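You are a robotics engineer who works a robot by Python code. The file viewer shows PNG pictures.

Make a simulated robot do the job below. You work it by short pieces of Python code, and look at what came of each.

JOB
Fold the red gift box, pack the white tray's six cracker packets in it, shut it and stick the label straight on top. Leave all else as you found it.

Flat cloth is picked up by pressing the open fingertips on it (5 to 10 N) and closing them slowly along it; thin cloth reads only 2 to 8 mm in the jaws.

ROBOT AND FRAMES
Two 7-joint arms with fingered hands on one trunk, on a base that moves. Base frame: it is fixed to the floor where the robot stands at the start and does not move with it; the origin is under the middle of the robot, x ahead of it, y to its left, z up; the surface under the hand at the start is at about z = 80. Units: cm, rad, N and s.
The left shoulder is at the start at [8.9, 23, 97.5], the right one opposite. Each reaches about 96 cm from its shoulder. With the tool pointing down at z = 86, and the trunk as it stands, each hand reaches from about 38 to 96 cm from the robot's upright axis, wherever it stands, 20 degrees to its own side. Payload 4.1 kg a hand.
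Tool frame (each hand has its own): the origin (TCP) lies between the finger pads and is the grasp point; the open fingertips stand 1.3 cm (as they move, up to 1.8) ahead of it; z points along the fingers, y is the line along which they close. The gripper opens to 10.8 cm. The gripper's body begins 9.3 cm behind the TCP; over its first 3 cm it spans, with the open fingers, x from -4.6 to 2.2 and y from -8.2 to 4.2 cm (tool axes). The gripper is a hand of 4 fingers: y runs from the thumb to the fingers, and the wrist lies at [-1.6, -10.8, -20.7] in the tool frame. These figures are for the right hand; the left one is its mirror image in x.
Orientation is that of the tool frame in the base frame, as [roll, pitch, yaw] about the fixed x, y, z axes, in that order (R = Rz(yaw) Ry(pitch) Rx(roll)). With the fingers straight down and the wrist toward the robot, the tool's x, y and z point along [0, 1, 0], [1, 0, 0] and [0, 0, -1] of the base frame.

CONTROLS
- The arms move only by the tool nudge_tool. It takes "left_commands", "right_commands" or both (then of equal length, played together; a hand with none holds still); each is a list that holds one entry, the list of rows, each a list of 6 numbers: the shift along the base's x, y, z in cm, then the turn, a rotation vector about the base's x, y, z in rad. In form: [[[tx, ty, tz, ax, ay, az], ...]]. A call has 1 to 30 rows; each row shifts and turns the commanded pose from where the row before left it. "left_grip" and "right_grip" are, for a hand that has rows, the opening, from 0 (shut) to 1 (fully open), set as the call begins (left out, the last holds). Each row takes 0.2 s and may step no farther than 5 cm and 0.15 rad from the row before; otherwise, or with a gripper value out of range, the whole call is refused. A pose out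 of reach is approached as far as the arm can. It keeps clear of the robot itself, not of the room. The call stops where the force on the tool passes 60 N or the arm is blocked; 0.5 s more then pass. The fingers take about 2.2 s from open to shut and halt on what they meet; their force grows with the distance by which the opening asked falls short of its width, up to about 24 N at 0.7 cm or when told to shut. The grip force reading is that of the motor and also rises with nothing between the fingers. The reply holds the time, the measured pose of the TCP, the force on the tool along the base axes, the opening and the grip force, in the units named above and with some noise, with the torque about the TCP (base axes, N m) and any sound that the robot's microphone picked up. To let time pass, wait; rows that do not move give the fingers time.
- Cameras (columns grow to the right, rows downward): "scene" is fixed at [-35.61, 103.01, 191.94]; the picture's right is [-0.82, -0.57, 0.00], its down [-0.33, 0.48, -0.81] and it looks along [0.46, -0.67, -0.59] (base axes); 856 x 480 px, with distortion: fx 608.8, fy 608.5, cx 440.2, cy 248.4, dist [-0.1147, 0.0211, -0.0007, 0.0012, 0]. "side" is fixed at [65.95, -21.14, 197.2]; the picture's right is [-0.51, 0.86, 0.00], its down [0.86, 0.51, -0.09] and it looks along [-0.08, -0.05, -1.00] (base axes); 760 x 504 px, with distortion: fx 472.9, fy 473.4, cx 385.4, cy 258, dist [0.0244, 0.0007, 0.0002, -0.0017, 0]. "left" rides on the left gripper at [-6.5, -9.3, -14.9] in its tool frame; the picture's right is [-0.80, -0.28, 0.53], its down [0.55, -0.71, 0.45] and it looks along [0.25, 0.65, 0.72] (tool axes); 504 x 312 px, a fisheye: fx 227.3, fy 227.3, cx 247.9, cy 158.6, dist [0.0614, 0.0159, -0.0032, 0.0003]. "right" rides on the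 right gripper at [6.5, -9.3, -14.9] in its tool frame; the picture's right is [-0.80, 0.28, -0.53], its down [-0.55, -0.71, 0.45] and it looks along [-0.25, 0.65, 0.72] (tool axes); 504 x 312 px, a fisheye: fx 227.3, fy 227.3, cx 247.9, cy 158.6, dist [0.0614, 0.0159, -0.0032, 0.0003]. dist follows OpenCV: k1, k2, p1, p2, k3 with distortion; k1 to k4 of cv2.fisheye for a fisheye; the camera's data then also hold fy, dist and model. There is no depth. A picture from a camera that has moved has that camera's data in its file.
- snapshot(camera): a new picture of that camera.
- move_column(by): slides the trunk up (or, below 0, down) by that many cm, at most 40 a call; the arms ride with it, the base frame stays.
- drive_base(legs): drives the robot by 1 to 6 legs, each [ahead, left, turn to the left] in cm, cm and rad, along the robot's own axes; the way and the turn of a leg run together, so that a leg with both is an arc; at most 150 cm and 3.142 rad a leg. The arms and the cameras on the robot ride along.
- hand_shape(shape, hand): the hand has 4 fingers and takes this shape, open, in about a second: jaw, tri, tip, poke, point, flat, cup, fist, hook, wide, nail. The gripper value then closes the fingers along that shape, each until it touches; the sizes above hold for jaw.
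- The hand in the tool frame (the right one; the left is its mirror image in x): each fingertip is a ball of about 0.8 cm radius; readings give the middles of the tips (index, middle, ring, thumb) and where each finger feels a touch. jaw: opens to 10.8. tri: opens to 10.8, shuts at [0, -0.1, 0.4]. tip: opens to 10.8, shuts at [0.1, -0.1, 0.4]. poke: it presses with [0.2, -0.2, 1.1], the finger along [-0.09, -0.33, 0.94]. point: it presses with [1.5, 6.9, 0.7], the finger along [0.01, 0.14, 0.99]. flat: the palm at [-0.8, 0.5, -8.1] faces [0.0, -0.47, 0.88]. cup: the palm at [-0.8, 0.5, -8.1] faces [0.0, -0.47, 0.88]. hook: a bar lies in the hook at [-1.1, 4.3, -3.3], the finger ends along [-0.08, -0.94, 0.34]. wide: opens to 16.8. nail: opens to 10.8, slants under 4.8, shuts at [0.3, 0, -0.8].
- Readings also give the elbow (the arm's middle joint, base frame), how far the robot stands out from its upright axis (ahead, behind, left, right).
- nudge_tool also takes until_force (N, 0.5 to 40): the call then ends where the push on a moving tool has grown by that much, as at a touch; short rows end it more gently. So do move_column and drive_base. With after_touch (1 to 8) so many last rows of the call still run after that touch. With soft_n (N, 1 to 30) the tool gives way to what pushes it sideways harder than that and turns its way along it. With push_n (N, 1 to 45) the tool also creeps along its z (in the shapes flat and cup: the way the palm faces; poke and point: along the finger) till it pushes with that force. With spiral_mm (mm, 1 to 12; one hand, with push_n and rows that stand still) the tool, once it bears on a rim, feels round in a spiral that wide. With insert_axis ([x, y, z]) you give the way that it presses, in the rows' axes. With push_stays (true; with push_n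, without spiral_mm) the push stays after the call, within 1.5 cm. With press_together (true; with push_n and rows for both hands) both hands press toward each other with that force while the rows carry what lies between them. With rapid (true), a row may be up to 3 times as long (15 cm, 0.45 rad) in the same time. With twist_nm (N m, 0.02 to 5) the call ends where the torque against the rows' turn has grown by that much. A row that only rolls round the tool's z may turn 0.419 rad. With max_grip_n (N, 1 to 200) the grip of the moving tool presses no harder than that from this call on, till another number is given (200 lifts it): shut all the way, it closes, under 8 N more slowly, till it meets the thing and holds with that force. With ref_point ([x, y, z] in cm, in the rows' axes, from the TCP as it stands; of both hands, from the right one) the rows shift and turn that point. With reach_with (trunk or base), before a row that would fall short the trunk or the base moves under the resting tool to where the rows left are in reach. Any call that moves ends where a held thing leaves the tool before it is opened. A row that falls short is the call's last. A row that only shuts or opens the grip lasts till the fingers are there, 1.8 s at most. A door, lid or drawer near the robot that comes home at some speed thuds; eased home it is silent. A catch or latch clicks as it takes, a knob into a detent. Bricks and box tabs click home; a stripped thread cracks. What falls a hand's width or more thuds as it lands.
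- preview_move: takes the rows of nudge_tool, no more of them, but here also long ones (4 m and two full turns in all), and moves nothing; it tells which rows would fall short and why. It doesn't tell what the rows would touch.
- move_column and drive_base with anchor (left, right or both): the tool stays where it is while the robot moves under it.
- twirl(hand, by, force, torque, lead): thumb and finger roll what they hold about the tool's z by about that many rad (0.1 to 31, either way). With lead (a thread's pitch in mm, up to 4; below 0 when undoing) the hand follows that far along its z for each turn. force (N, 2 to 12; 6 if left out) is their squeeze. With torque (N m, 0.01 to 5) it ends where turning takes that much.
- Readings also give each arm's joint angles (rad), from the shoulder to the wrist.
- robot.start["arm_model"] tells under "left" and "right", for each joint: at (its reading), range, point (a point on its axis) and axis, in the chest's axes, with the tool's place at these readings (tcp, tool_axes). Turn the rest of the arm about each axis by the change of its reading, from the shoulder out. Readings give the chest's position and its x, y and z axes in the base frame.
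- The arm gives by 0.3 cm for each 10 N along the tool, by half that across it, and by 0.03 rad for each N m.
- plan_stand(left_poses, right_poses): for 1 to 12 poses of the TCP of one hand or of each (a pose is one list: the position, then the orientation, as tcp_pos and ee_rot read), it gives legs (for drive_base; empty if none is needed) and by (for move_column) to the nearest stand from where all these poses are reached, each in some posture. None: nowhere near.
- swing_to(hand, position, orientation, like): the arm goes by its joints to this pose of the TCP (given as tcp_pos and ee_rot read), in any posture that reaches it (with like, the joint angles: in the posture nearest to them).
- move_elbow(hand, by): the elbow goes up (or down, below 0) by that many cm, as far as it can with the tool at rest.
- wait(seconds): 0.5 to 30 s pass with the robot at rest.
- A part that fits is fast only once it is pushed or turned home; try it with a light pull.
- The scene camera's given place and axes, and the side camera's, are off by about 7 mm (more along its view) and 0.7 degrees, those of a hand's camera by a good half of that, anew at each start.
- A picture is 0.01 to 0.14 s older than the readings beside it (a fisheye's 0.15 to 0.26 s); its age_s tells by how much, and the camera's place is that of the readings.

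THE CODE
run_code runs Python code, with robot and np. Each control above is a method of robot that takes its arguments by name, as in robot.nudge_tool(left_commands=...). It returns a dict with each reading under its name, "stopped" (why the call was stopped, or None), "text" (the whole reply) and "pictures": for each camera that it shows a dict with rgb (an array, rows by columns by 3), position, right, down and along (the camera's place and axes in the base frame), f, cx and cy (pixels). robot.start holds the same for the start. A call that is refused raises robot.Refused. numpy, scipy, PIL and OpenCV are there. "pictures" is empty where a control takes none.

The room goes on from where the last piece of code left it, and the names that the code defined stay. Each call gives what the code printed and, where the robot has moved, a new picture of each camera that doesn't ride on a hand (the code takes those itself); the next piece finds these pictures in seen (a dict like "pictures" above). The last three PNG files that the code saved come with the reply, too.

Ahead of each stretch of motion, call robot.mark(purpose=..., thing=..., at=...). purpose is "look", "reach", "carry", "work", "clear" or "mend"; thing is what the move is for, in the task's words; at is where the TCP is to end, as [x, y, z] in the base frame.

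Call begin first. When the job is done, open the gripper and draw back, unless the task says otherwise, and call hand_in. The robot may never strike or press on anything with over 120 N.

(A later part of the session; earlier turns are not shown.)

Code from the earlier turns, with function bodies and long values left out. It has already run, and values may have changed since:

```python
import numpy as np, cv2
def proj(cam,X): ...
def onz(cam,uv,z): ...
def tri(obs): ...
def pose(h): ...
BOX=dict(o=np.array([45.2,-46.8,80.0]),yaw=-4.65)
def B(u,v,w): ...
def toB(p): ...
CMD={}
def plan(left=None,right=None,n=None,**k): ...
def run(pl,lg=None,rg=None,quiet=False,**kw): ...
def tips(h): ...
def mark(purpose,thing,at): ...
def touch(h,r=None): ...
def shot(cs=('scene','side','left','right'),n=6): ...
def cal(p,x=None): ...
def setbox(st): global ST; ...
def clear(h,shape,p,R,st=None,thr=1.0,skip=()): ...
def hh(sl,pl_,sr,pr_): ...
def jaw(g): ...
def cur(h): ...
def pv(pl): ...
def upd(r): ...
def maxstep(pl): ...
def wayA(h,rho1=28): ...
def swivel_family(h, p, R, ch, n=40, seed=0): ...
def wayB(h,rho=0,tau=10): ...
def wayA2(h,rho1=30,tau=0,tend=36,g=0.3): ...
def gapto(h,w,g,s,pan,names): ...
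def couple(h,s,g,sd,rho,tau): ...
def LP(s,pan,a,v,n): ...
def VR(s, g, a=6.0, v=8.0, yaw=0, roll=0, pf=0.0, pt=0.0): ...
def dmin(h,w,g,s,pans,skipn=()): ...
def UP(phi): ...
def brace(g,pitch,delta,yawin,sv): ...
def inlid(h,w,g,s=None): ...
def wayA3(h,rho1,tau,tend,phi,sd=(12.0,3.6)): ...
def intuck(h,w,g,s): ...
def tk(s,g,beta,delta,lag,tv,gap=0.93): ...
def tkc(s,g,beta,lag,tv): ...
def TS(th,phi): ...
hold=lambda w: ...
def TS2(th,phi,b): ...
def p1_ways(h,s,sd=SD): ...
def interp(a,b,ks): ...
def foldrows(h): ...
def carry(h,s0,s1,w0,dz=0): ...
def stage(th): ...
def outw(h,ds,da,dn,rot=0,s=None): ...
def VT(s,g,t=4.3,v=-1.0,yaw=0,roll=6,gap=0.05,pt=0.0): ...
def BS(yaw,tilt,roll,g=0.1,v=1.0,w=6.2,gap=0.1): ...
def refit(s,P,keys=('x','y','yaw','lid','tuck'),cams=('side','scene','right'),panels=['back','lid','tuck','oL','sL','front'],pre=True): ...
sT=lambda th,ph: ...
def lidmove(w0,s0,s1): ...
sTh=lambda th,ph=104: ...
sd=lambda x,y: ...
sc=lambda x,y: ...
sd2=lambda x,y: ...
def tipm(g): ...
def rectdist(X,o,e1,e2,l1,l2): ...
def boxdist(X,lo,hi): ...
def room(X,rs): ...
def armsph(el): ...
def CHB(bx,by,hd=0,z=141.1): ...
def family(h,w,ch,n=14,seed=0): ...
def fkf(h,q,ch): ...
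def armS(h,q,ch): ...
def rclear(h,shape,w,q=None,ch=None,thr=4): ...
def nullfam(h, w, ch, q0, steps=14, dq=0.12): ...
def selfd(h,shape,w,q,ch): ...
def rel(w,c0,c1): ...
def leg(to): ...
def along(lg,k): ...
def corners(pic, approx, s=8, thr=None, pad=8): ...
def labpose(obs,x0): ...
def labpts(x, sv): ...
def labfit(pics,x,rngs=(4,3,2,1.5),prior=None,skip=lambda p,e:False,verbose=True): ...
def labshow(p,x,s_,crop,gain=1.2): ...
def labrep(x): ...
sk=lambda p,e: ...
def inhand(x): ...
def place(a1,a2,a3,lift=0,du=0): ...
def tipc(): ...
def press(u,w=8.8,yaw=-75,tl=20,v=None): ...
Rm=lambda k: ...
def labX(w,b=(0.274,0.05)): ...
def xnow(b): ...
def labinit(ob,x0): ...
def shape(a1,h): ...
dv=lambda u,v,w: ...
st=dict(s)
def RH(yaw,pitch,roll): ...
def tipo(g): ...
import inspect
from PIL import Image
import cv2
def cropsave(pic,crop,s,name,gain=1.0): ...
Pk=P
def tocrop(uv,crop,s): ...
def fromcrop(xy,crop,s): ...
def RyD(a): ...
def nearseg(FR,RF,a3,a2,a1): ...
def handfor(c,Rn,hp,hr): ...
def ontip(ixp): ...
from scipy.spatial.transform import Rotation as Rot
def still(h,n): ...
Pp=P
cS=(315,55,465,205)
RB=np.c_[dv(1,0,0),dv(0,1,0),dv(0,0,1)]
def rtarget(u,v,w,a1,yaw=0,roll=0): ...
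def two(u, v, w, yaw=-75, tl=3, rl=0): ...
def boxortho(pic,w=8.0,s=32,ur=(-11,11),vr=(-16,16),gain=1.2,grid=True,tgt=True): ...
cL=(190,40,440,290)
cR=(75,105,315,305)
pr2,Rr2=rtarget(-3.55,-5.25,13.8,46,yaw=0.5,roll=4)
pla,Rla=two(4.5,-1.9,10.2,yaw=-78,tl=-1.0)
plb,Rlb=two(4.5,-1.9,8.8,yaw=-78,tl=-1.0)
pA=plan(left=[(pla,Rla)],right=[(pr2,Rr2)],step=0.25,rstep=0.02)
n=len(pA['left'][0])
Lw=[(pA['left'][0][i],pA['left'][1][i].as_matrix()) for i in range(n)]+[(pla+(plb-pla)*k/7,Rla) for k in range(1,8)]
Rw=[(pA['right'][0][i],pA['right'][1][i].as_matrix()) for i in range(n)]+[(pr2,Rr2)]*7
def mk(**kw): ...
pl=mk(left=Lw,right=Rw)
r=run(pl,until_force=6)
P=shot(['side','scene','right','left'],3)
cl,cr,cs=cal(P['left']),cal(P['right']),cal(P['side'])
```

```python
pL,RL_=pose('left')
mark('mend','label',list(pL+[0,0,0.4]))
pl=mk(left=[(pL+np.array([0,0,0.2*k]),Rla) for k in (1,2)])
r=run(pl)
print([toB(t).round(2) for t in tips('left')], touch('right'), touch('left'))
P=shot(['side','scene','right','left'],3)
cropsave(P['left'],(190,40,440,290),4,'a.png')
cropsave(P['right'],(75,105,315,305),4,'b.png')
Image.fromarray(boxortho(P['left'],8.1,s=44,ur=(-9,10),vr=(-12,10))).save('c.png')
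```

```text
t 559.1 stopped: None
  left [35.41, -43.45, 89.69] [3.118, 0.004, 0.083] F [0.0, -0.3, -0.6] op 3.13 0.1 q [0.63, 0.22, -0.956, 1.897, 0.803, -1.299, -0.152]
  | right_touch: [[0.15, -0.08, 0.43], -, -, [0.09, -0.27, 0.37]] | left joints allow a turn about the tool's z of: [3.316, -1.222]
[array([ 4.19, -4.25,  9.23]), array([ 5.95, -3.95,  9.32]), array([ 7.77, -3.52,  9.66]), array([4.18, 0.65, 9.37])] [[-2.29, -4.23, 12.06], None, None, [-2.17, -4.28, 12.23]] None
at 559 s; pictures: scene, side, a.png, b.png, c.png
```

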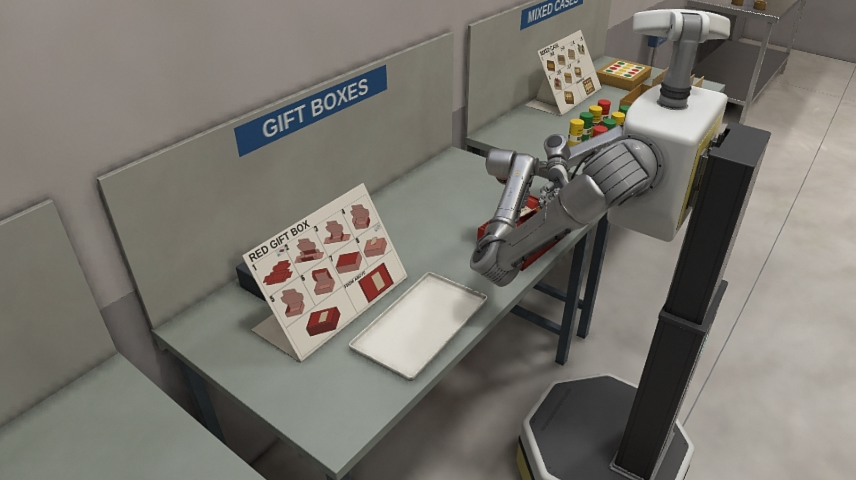

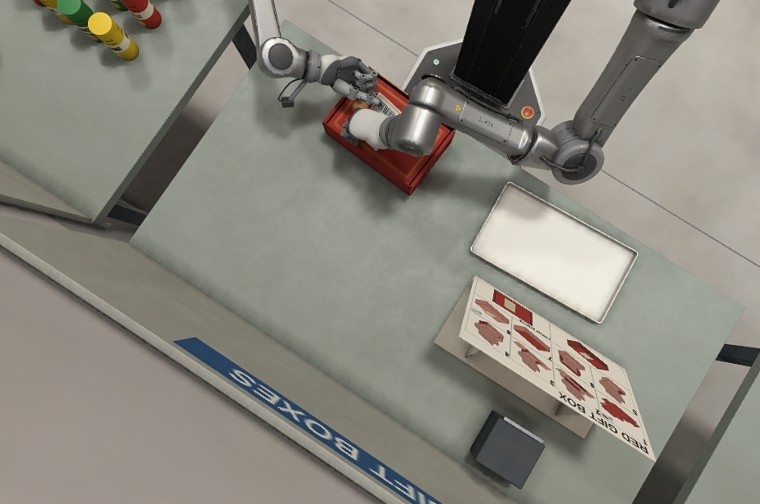

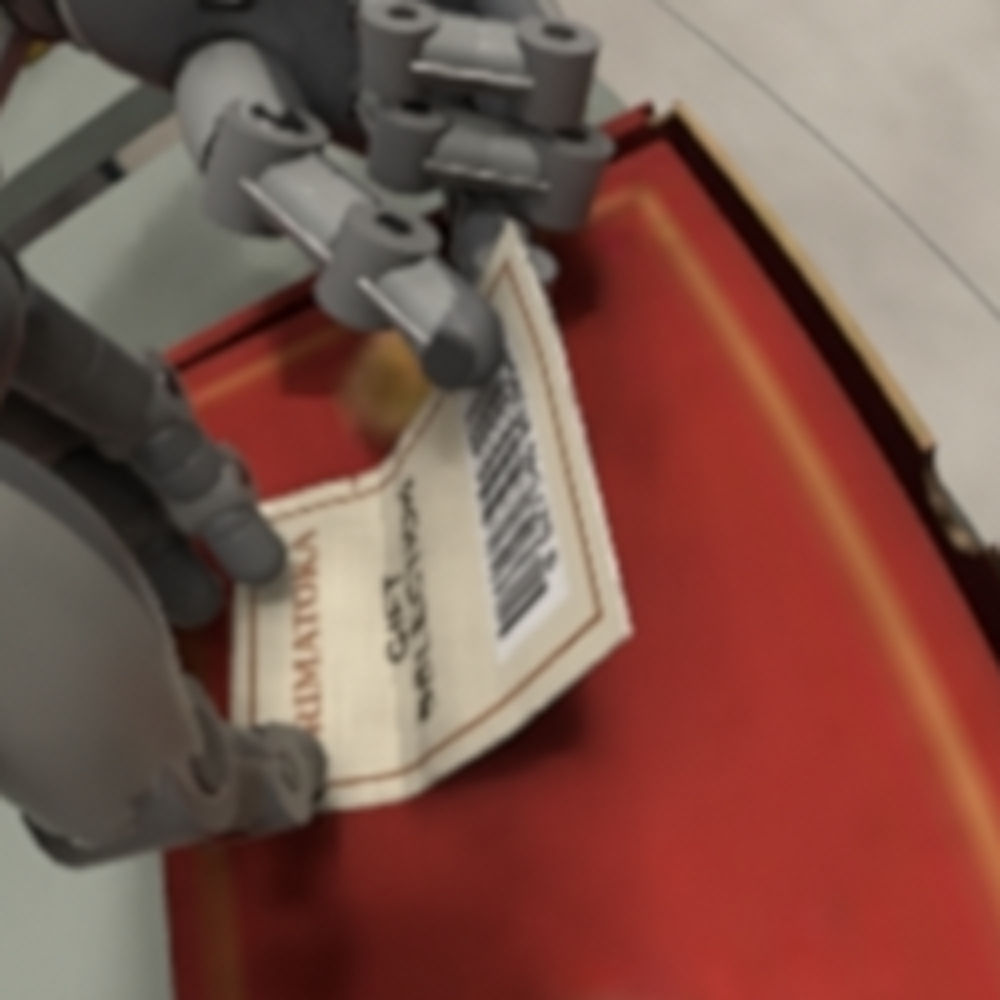

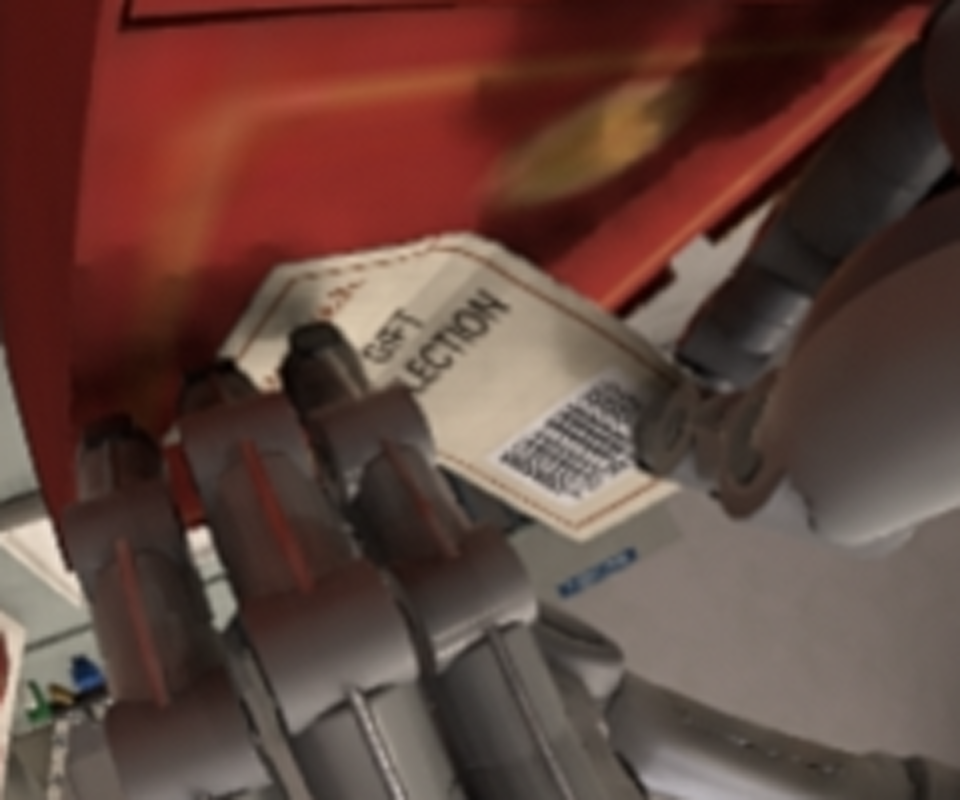

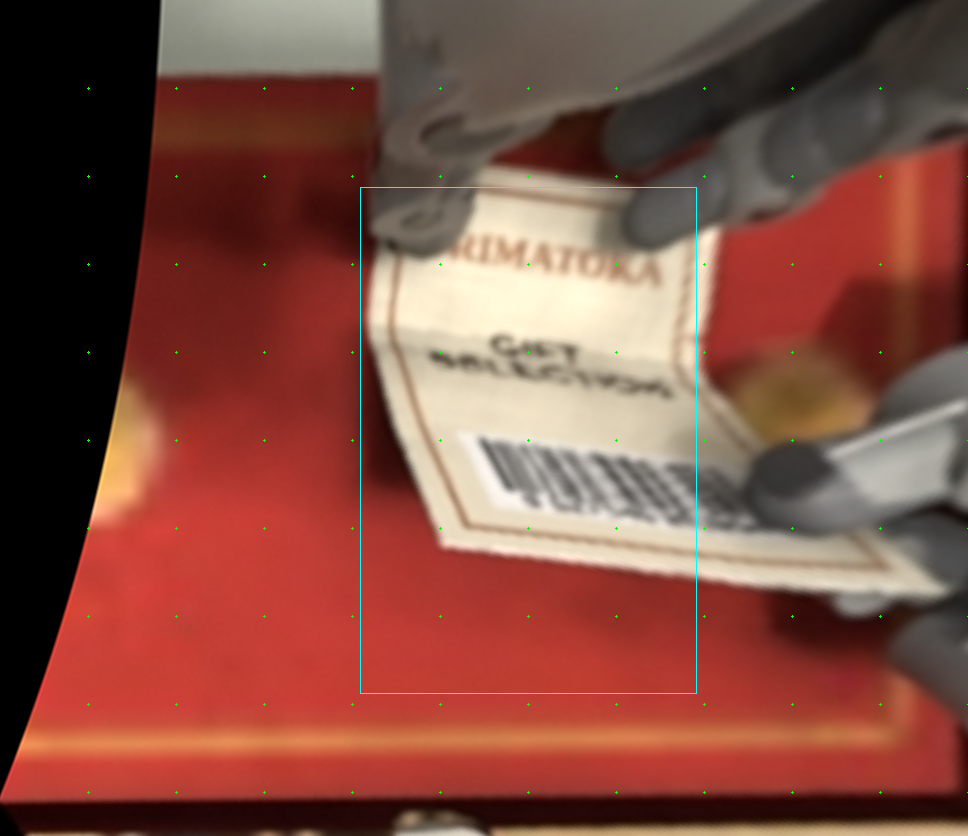

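```python
def turn_about(pR,c,deg,sh=(0,0,0)):
    Q=Rot.from_euler('z',deg,degrees=True).as_matrix(); p,R=pR
    return c+Q@(p-c)+dv(*sh),Q@R
c0=B(5.78,-2.6,8.1)
pr3,Rr3=turn_about(cur('right'),c0,7.0,(0,0.1,0))
print(toB(pr3),clear('right',tipc(),pr3,Rr3,st,1.0))
pl=plan(right=[(pr3,Rr3)],step=0.25,rstep=0.03)
mark('mend','label',list(pr3))
r=run(pl)
P=shot(['side','scene','right','left'],3)
Image.fromarray(boxortho(P['side'],8.1)).save('a.png')
Image.fromarray(boxortho(P['right'],8.1,s=44,ur=(-9,10),vr=(-12,10))).save('b.png')
Image.fromarray(boxortho(P['left'],8.1,s=44,ur=(-9,10),vr=(-12,10))).save('c.png')
```

```text
[-2.09708788 -5.55407742 12.14      ] ix0-oR 0.6, ix0-sR 0.6, ix0-iR 0.7
t 561.0 stopped: None
  right [28.24, -46.32, 92.17] [-1.631, 0.885, 0.019] F [-0.2, 1.1, -0.8] op 0.0 23.9 q [0.433, 1.016, -0.972, 1.58, -0.92, 1.374, -0.955]
  | right_touch: [[0.19, -0.16, 0.4], -, -, [0.08, -0.12, 0.29]] | right joints allow a turn about the tool's z of: [4.363, -2.094]
at 561 s; pictures: scene, side, a.png, b.png, c.png
```

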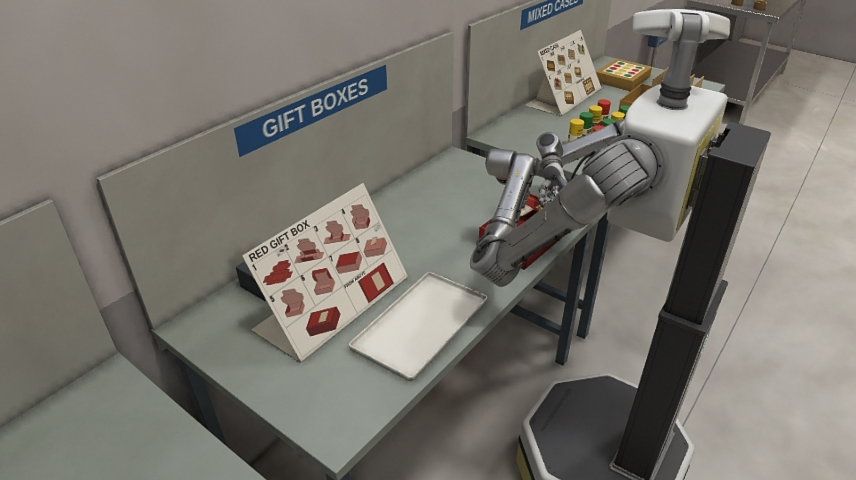

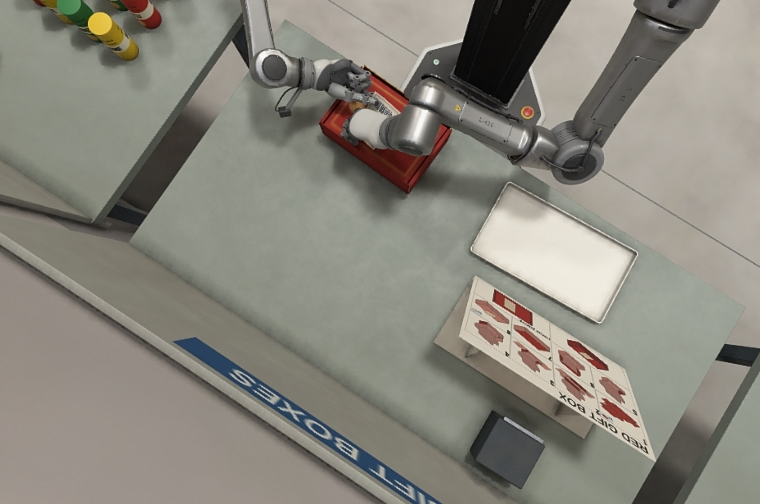

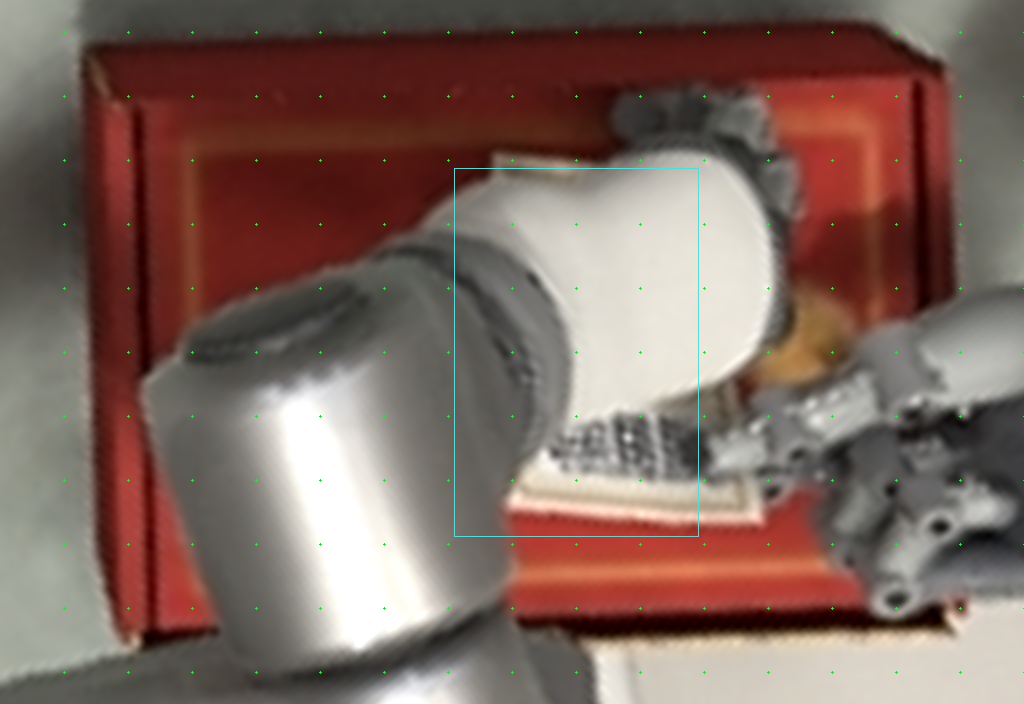

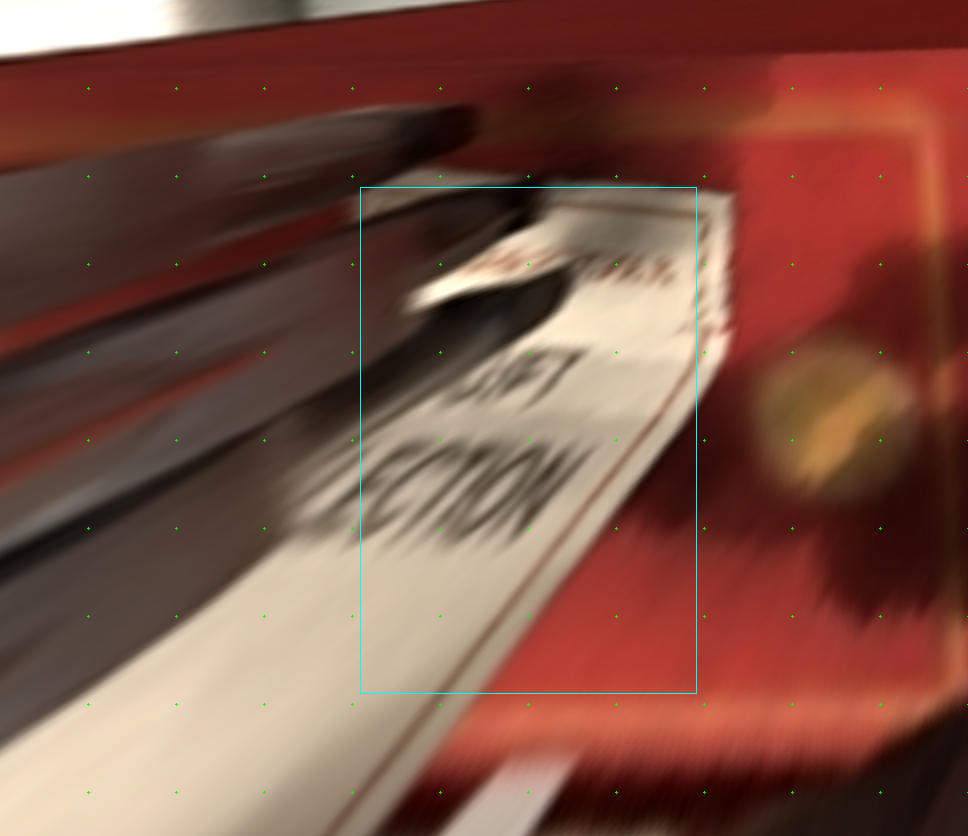

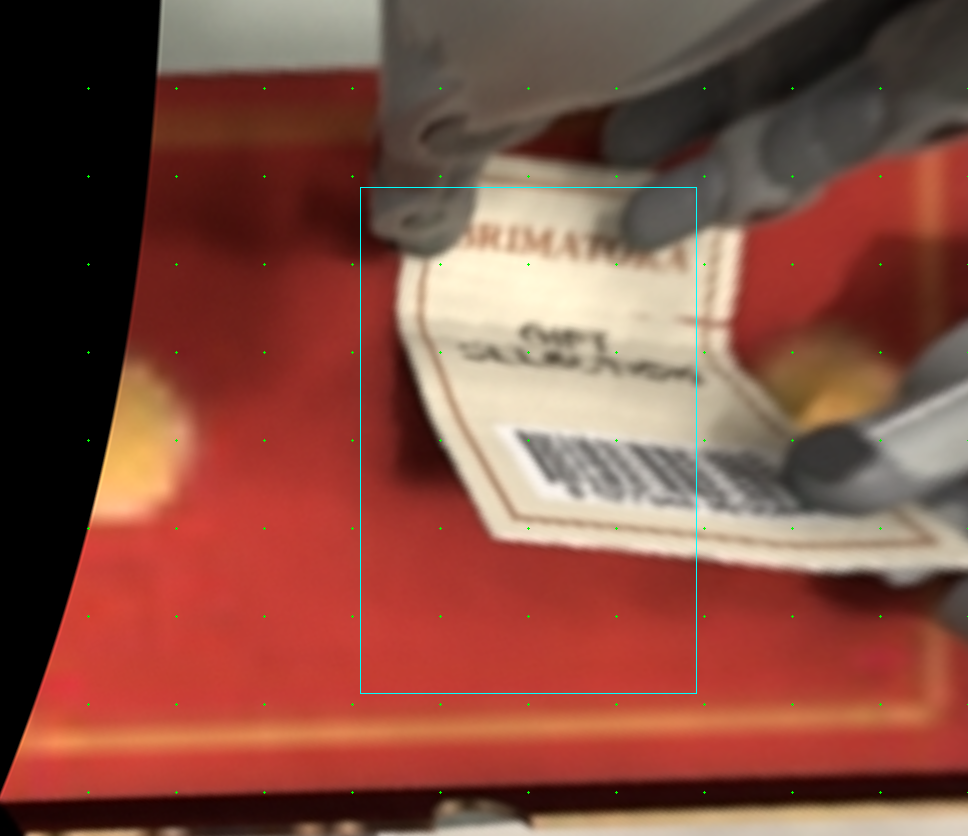

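```python
def lidfit(pic,w=8.1,s=16,show=None):
    # fit the gold frame's four lines in the rectified picture -> du,dv,dyaw of the lid
    im=boxortho(pic,w,s=s,gain=1.0,grid=False,tgt=False).astype(np.float32)
    g=(im[...,1]-im[...,2])/(im[...,0]+10); red=(im[...,0]>1.25*im[...,1])&(im[...,0]>1.8*im[...,2])
    pts=[]
    H,Wd=g.shape
    def peak(prof,ok):
        if ok.mean()<0.97: return None
        b=np.percentile(prof,25); q=prof-b
        if q.max()<0.09: return None
        k=np.argmax(q)
        if k<5 or k>len(q)-6: return None
        ww=np.clip(q-0.4*q.max(),0,None); return (ww*np.arange(len(q))).sum()/ww.sum()
    for u0,nm in ((6.9,'back'),(-6.9,'front')):
        for v in np.arange(-9,9.1,0.5):
            c=int((16-v)*s); r0=int((11-u0-0.95)*s); r1=r0+int(1.9*s)
            k=peak(g[r0:r1,c-2:c+3].mean(1),red[r0:r1,c-2:c+3])
            if k is not None: pts.append((nm,11-(r0+k+0.5)/s,16-(c+0.5)/s))
    for v0,nm in ((10.6,'left'),(-10.6,'right')):
        for u in np.arange(-5.5,5.6,0.5):
            r_=int((11-u)*s); c0=int((16-v0-1.2)*s); c1=c0+int(2.4*s)
            k=peak(g[r_-2:r_+3,c0:c1].mean(0),red[r_-2:r_+3,c0:c1])
            if k is not None: pts.append((nm,11-(r_+0.5)/s,16-(c0+k+0.5)/s))
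    from scipy.optimize import least_squares
    def res(x):
        o=[]; a=np.radians(x[2])
        for nm,u,v in pts:
            uu=(u-x[0])*np.cos(a)+(v-x[1])*np.sin(a); vv=-(u-x[0])*np.sin(a)+(v-x[1])*np.cos(a)
            o.append({'back':uu-x[3],'front':uu+x[3],'left':vv-x[4],'right':vv+x[4]}[nm])
        return np.r_[o,0.3*(x[3]-6.9),0.3*(x[4]-10.65)]
    f=least_squares(res,[0,0,0,6.9,10.65],loss='soft_l1',f_scale=0.06)
    from collections import Counter
    return f.x.round(2),dict(Counter(p[0] for p in pts)),np.std(f.fun).round(3)
print('before',lidfit(Pk['side']),lidfit(Pp['side']))
print('now',lidfit(P['side']),lidfit(P['left']))
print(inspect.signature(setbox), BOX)
```

```text
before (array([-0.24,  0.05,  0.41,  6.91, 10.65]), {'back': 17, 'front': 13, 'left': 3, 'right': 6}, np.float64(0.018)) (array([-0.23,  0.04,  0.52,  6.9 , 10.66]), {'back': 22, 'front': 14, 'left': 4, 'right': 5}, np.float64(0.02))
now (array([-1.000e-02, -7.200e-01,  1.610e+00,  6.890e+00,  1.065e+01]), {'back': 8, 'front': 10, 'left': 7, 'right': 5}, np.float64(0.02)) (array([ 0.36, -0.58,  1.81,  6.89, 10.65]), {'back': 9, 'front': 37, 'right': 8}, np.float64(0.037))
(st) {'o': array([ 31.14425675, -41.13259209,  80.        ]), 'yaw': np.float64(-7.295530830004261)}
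at 561 s; pictures: none, as the robot has not moved
```

```python
def movebox(du,dv_,dy):
    global st,RB
    o=B(du,dv_,0); st=dict(st); st['x'],st['y']=o[0],o[1]; st['yaw']=st['yaw']+dy; setbox(st)
    RB=np.c_[dv(1,0,0),dv(0,1,0),dv(0,0,1)]
movebox(0.23,-0.77,1.61)
print(BOX,lidfit(P['side']),lidfit(P['left']))
print([toB(t).round(2) for t in tips('left')], toB(pose('right')[0]))
# hold pose: thumb on bare lid left of label, hand leaning away
ph,Rh=two(3.2,5.2,9.75,yaw=-78,tl=-14)
J=jaw(0.1); 
tl_=np.array([[-0.86,1.29,0.55],[0.97,1.39,0.35],[2.82,1.33,0.06],[-0.04,-1.39,0.28]])
print([toB(ph+Rh@t).round(2) for t in tl_])
print([toB(ph+Rh@(np.array(t)*[-1,1,1])).round(2) for t in J['ix']])
pa=cur('left')[0]+np.array([0,0,0.9])
pl=plan(left=[(pa,Rla),(ph+np.array([0,0,0.9]),Rh),(ph+np.array([0,0,0.1]),Rh)],step=2.0,rstep=0.07)
print(pv(pl),maxstep(pl))
```

```text
{'o': array([ 31.27461457, -41.9255655 ,  80.        ]), 'yaw': np.float64(-5.685530830004261)} (array([-0.24,  0.06, -0.09,  6.89, 10.65]), {'back': 18, 'front': 12, 'left': 4, 'right': 6}, np.float64(0.037)) (array([ 0.13,  0.15,  0.3 ,  6.89, 10.65]), {'back': 9, 'front': 37, 'right': 7}, np.float64(0.009))
[array([ 3.87, -3.6 ,  9.22]), array([ 5.64, -3.34,  9.31]), array([ 7.48, -2.97,  9.65]), array([4.  , 1.3 , 9.36])] [-2.58433629 -4.6734512  12.17      ]
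[array([2.65, 3.67, 9.53]), array([4.45, 4.  , 9.75]), array([ 6.23,  4.51, 10.01]), array([2.89, 6.44, 9.14])]
[array([ 2.59,  3.75, 18.21]), array([ 2.8 ,  2.74, 13.45]), array([ 2.7 ,  3.24, 10.88]), array([2.61, 3.65, 9.68])]
7 rows: every row is in reach
left fingertips at the last pose, as now bent (base frame): [[34.6, -39.6, 89.7], [36.3, -39.4, 89.8], [38.1, -39.1, 90.1], [35.0, -34.8, 88.7]]
True {'left': (1.82, 0.053, 7)}
at 561 s; pictures: scene, side
```

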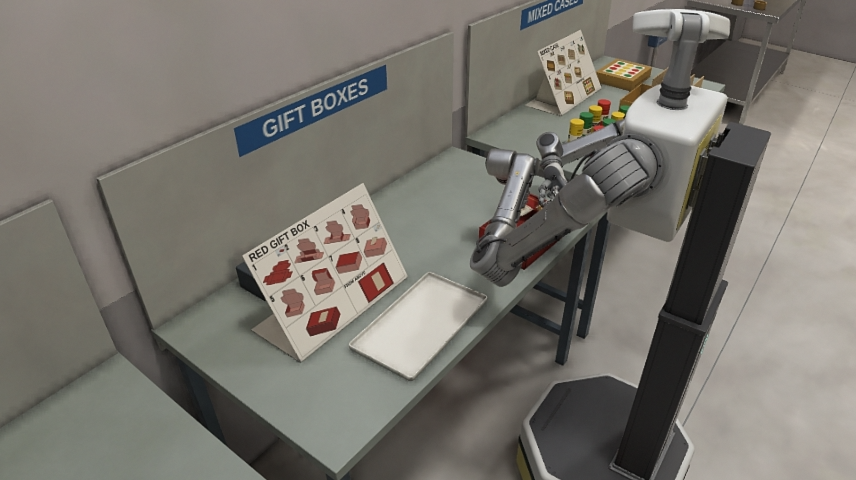

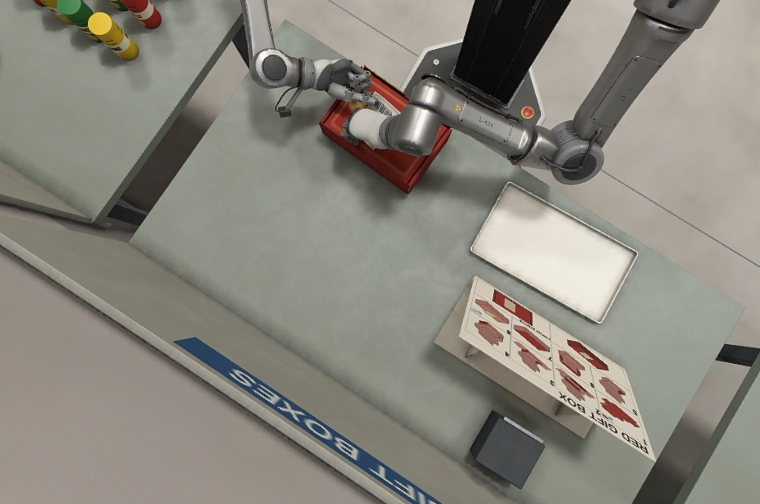

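```python
ph,Rh=two(3.8,7.2,9.2,yaw=-78,tl=1.0)
p0=cur('left')[0]
Lw=[(p0+dv(0,0.4,0.6),Rla),(p0+dv(0,2.0,0.95),Rla)]
Lw+=[(B(4.0,3.3,10.6),Rh),(B(3.85,5.6,10.5),Rh),(B(3.8,6.9,10.1),Rh),(B(3.8,7.2,9.7),Rh),(B(3.8,7.2,9.4),Rh),(ph,Rh),(ph,Rh),(ph,Rh)]
pl=mk(left=Lw); print(maxstep(pl))
mark('mend','red gift box',list(ph))
r=run(pl)
print([toB(t).round(2) for t in tips('left')], touch('right'), touch('left'))
P=shot(['side','scene','right','left'],3)
print(lidfit(P['side']))
Image.fromarray(boxortho(P['side'],8.1)).save('a.png')
cropsave(P['right'],(75,105,315,305),4,'b.png')
cropsave(P['left'],(0,0,504,312),2,'c.png')
```

```text
{'left': (2.5, 0.045, 9)}
t 563.3 stopped: None
  left [35.87, -35.75, 89.27] [-3.141, -0.007, 0.112] F [-0.2, -3.2, 18.7] op 3.29 0.1 q [0.567, 0.38, -0.906, 2.021, 0.846, -1.309, -0.18]
  | left_mean force: [0.16, -3.55, 18.76] | left_touch: [[-0.86, 2.57, 1.38], [1.34, 2.19, 1.3], -, [-0.17, -2.77, 1.28]] | right_mean force: [0.13, -0.25, -0.26] | right_touch: [[0.19, -0.08, 0.41], -, -, [0.15, -0.12, 0.32]] | left joints allow a turn about the tool's z of: [3.491, -1.571]
[array([3.62, 4.14, 8.87]), array([5.39, 4.42, 8.86]), array([7.21, 4.84, 9.21]), array([3.62, 9.02, 9.01])] [[-2.5, -4.34, 12.05], None, None, [-2.48, -4.42, 12.11]] [[3.67, 3.91, 7.88], [5.74, 4.74, 7.98], None, [3.22, 9.28, 7.99]]
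(array([-0.27,  0.05,  0.22,  6.89, 10.65]), {'back': 14, 'front': 22, 'right': 4}, np.float64(0.04))
at 563 s; pictures: scene, side, a.png, b.png, c.png
```

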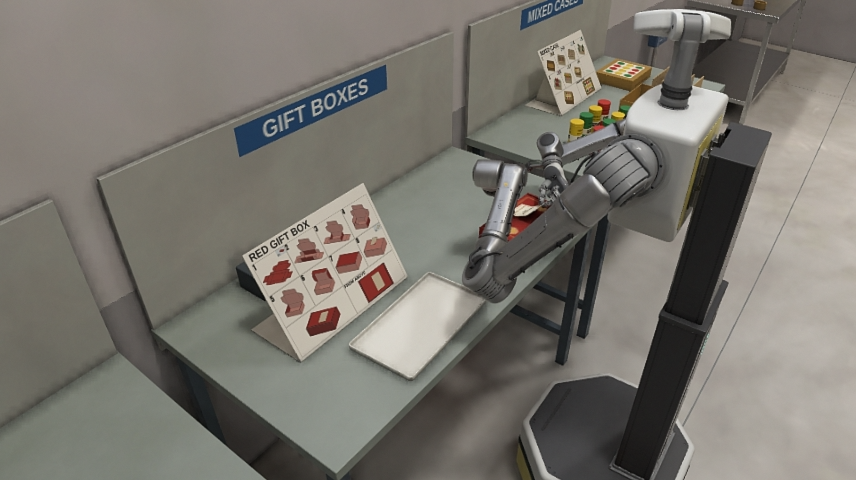

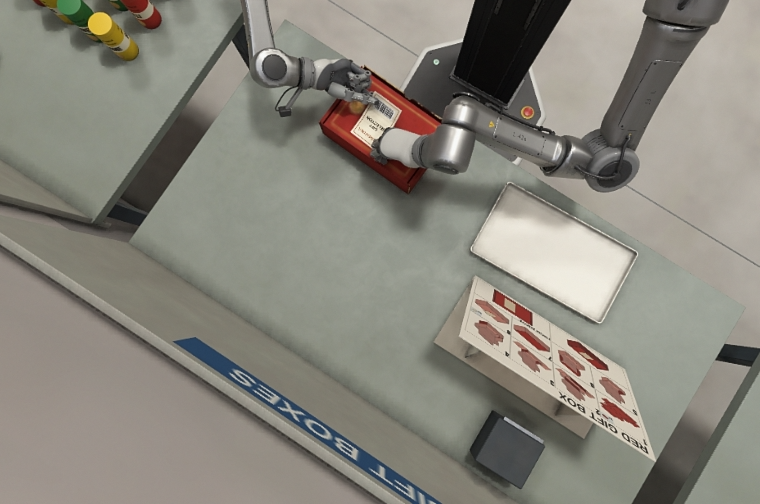

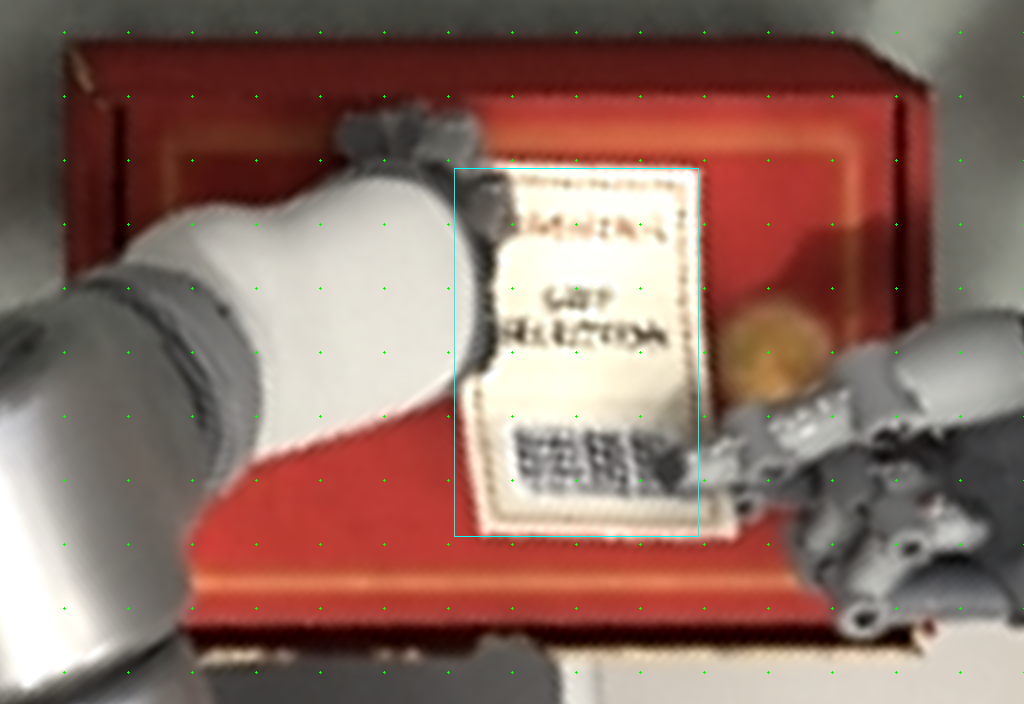

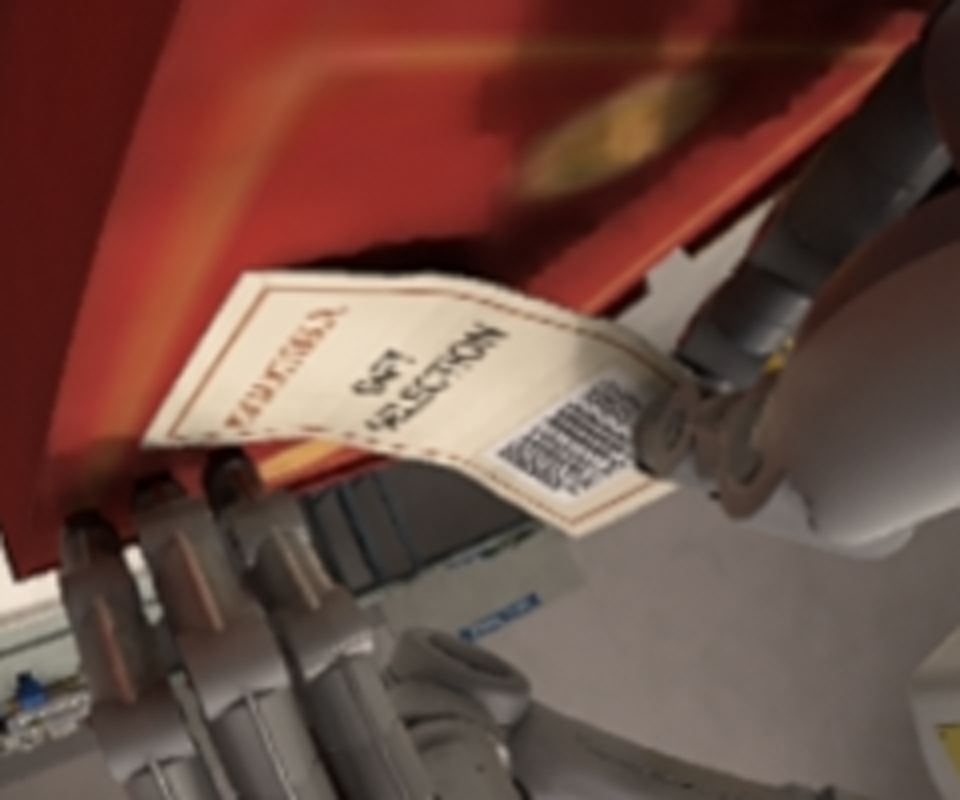

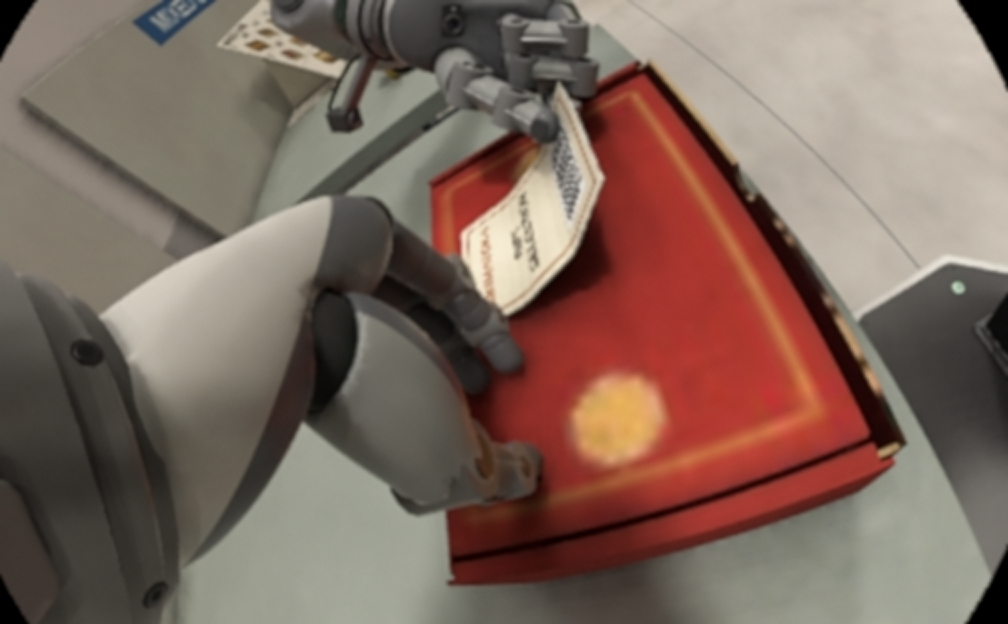

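```python
cl,cr,cs=cal(P['left']),cal(P['right']),cal(P['side'])
print('FL',[toB(onz(cr,fromcrop((138,446),cR,4),z)).round(2) for z in (88.05,88.15,88.25)])
print('FR',[toB(onz(cr,fromcrop((245,271),cR,4),z)).round(2) for z in (88.05,88.15,88.25)])
Image.fromarray(boxortho(P['right'],8.1,s=44,ur=(-9,10),vr=(-12,10))).save('a.png')
Image.fromarray(boxortho(P['left'],8.1,s=44,ur=(-9,10),vr=(-12,10))).save('b.png')
Image.fromarray(boxortho(P['scene'],8.1,s=44,ur=(-9,10),vr=(-12,10))).save('c.png')
```

```text
FL [array([[6.18, 2.28, 8.05]]), array([[6.27, 1.91, 8.15]]), array([[6.37, 1.55, 8.25]])]
FR [array([[ 5.89, -5.59,  8.05]]), array([[ 5.99, -5.81,  8.15]]), array([[ 6.09, -6.03,  8.25]])]
at 563 s; pictures: a.png, b.png, c.png
```

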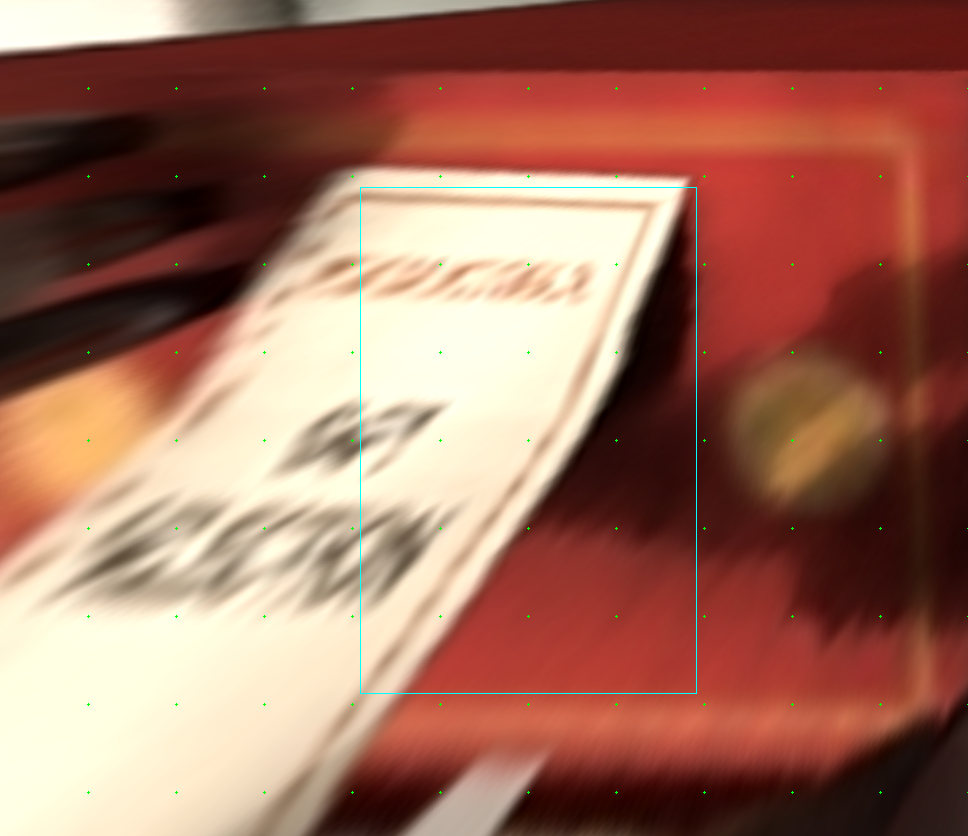

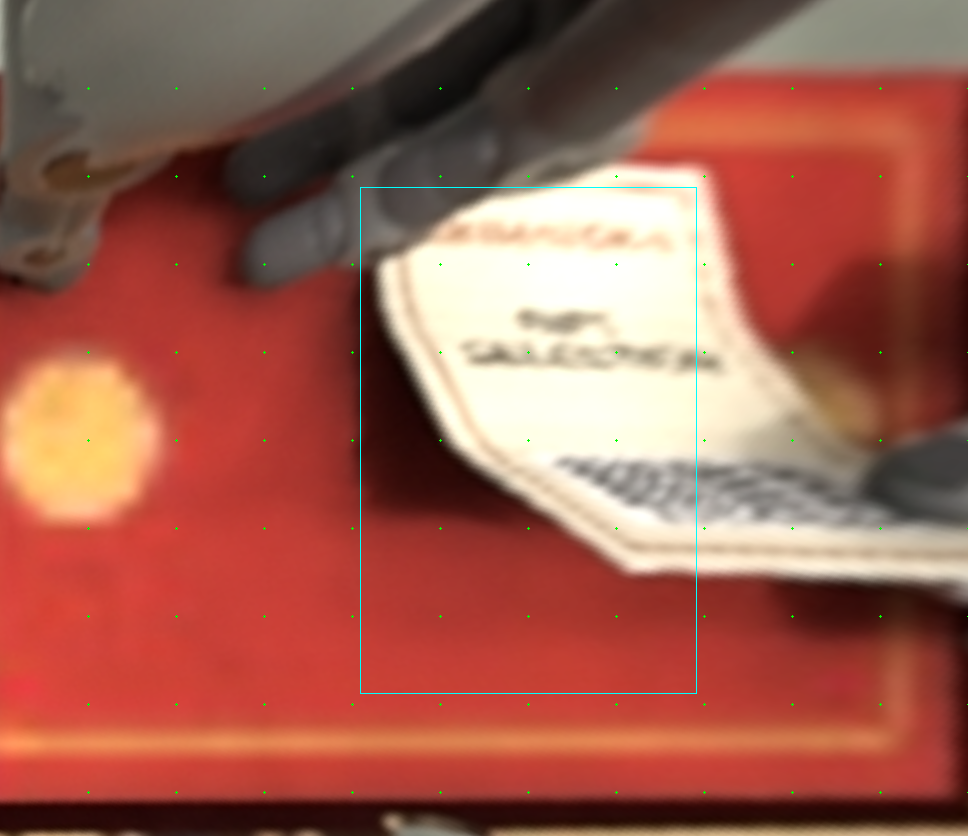

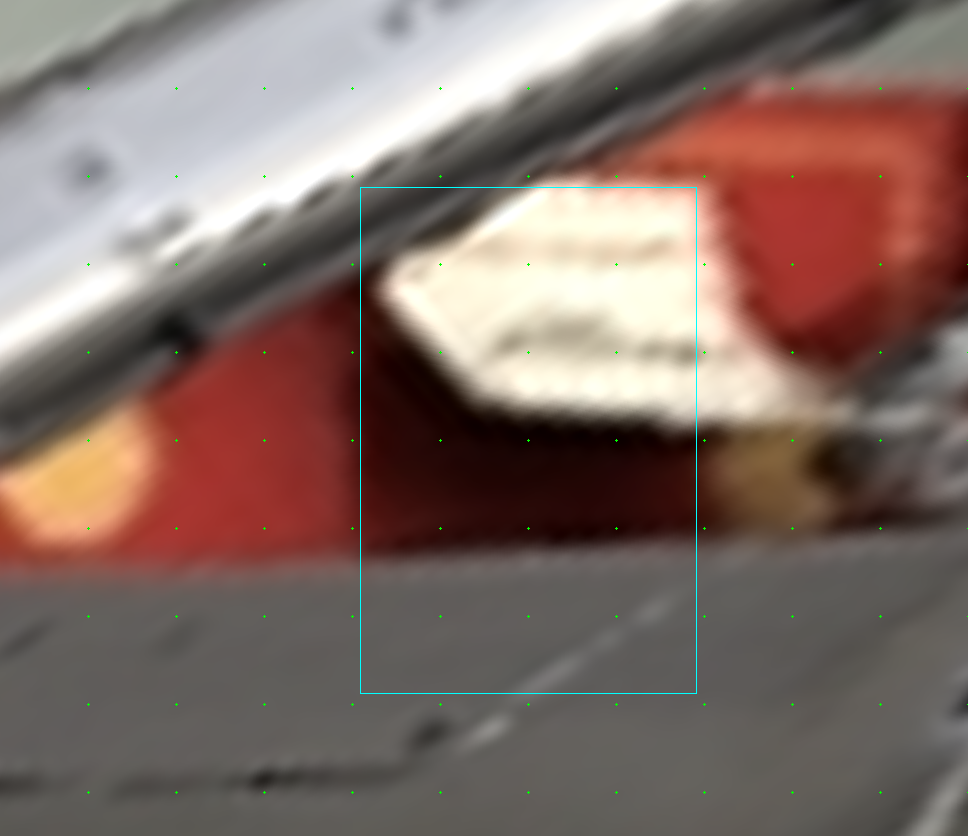

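```python
pr4,Rr4=turn_about(cur('right'),B(6.1,-1.95,8.1),2.0,(0.0,0.0,0))
pm=pose('left')[0]; Rh0=cur('left')[1]
pv_,Rv_=two(5.8,-1.95,10.2,yaw=-83,tl=1.0,rl=4)
Jt=np.array([[-0.88,2.47,0.5],[0.98,2.45,0.4],[2.8,2.45,0.03],[0.15,-2.5,0.27]])
for rl in (4,-4):
    p_,R_=two(5.8,-1.95,10.2,yaw=-83,tl=1.0,rl=rl); print(rl,[toB(p_+R_@t).round(2).tolist() for t in Jt])
print((pose('left')[1].T@(tips('left')-pose('left')[0]).T).T.round(2))
```

```text
4 [[5.26, -4.49, 9.6], [7.1, -4.25, 9.83], [8.87, -4.04, 10.32], [5.66, 0.56, 9.98]]
-4 [[5.19, -4.5, 9.72], [7.04, -4.26, 9.69], [8.87, -4.04, 9.93], [5.62, 0.55, 9.96]]
[[-0.85  2.34  0.39]
 [ 0.94  2.43  0.42]
 [ 2.81  2.4   0.08]
 [ 0.17 -2.44  0.26]]
at 563 s; pictures: none, as the robot has not moved
```

```python
pv_,Rv_=two(5.8,-1.95,10.15,yaw=-83,tl=-1.0,rl=4)
pL,RL0=cur('left')
def sl(Ra,Rb,k): return Rot.from_rotvec(Rot.from_matrix(Rb@Ra.T).as_rotvec()*k).as_matrix()@Ra
pR0,RR0=cur('right')
Lp=[pL,B(3.9,6.8,9.4),B(3.95,6.7,10.1),B(4.4,5.8,10.8),B(5.2,3.6,11.0),B(5.7,1.0,10.9),B(5.8,-0.9,10.6),B(5.8,-1.75,10.35),pv_,pv_]
Lw=[(p,sl(RL0,Rv_,np.clip((i-1)/5,0,1))) for i,p in enumerate(Lp)]
Rw=[(pR0+(pr4-pR0)*min(1,(i+1)/2),sl(RR0,Rr4,min(1,(i+1)/2))) for i in range(len(Lp))]
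pl=mk(left=Lw,right=Rw); print(maxstep(pl), hh(jaw(0.3),(pv_-[0,0,1],Rv_),tipo(0.25),(pr4,Rr4)))
mark('work','label',list(pv_))
r=run(pl)
print([toB(t).round(2) for t in tips('left')], touch('right'), touch('left'))
P=shot(['side','scene','right','left'],3)
print(lidfit(P['side']))
Image.fromarray(boxortho(P['side'],8.1)).save('a.png')
Image.fromarray(boxortho(P['right'],8.1,s=44,ur=(-9,10),vr=(-12,10))).save('b.png')
Image.fromarray(boxortho(P['left'],8.1,s=44,ur=(-9,10),vr=(-12,10))).save('c.png')
```

```text
{'left': (2.65, 0.023, 9), 'right': (0.16, 0.017, 9)} ('ix0', 'th1', 2.2)
t 565.6 stopped: None
  left [36.91, -44.96, 89.47] [3.126, -0.068, 0.027] F [-0.2, 0.2, 5.2] op 3.29 0.1 q [0.7, 0.227, -1.023, 1.85, 0.798, -1.227, -0.182]
  right [28.24, -46.55, 92.14] [-1.632, 0.882, 0.039] F [0.3, 0.3, -0.1] op 0.0 24.2 q [0.445, 1.011, -0.979, 1.566, -0.923, 1.395, -0.965]
  | left_touch: [[-1.33, 2.42, 1.33], -, -, [-0.21, -2.91, 1.29]] | right_touch: [[0.21, -0.24, 0.37], -, -, [0.2, -0.22, 0.27]] | left joints allow a turn about the tool's z of: [3.316, -1.222] | right joints allow a turn about the tool's z of: [6.283, -2.094]
[array([ 5.45, -4.82,  8.98]), array([ 7.17, -4.76,  9.15]), array([ 8.99, -4.49,  9.62]), array([ 5.79, -0.02,  9.18])] [[-2.32, -4.48, 12.12], None, None, [-2.32, -4.58, 12.11]] [[4.99, -5.04, 8.09], None, None, [5.43, 0.39, 8.12]]
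(array([-0.24,  0.05,  0.15,  6.91, 10.67]), {'back': 13, 'front': 8, 'left': 5, 'right': 2}, np.float64(0.038))
at 566 s; pictures: scene, side, a.png, b.png, c.png
```

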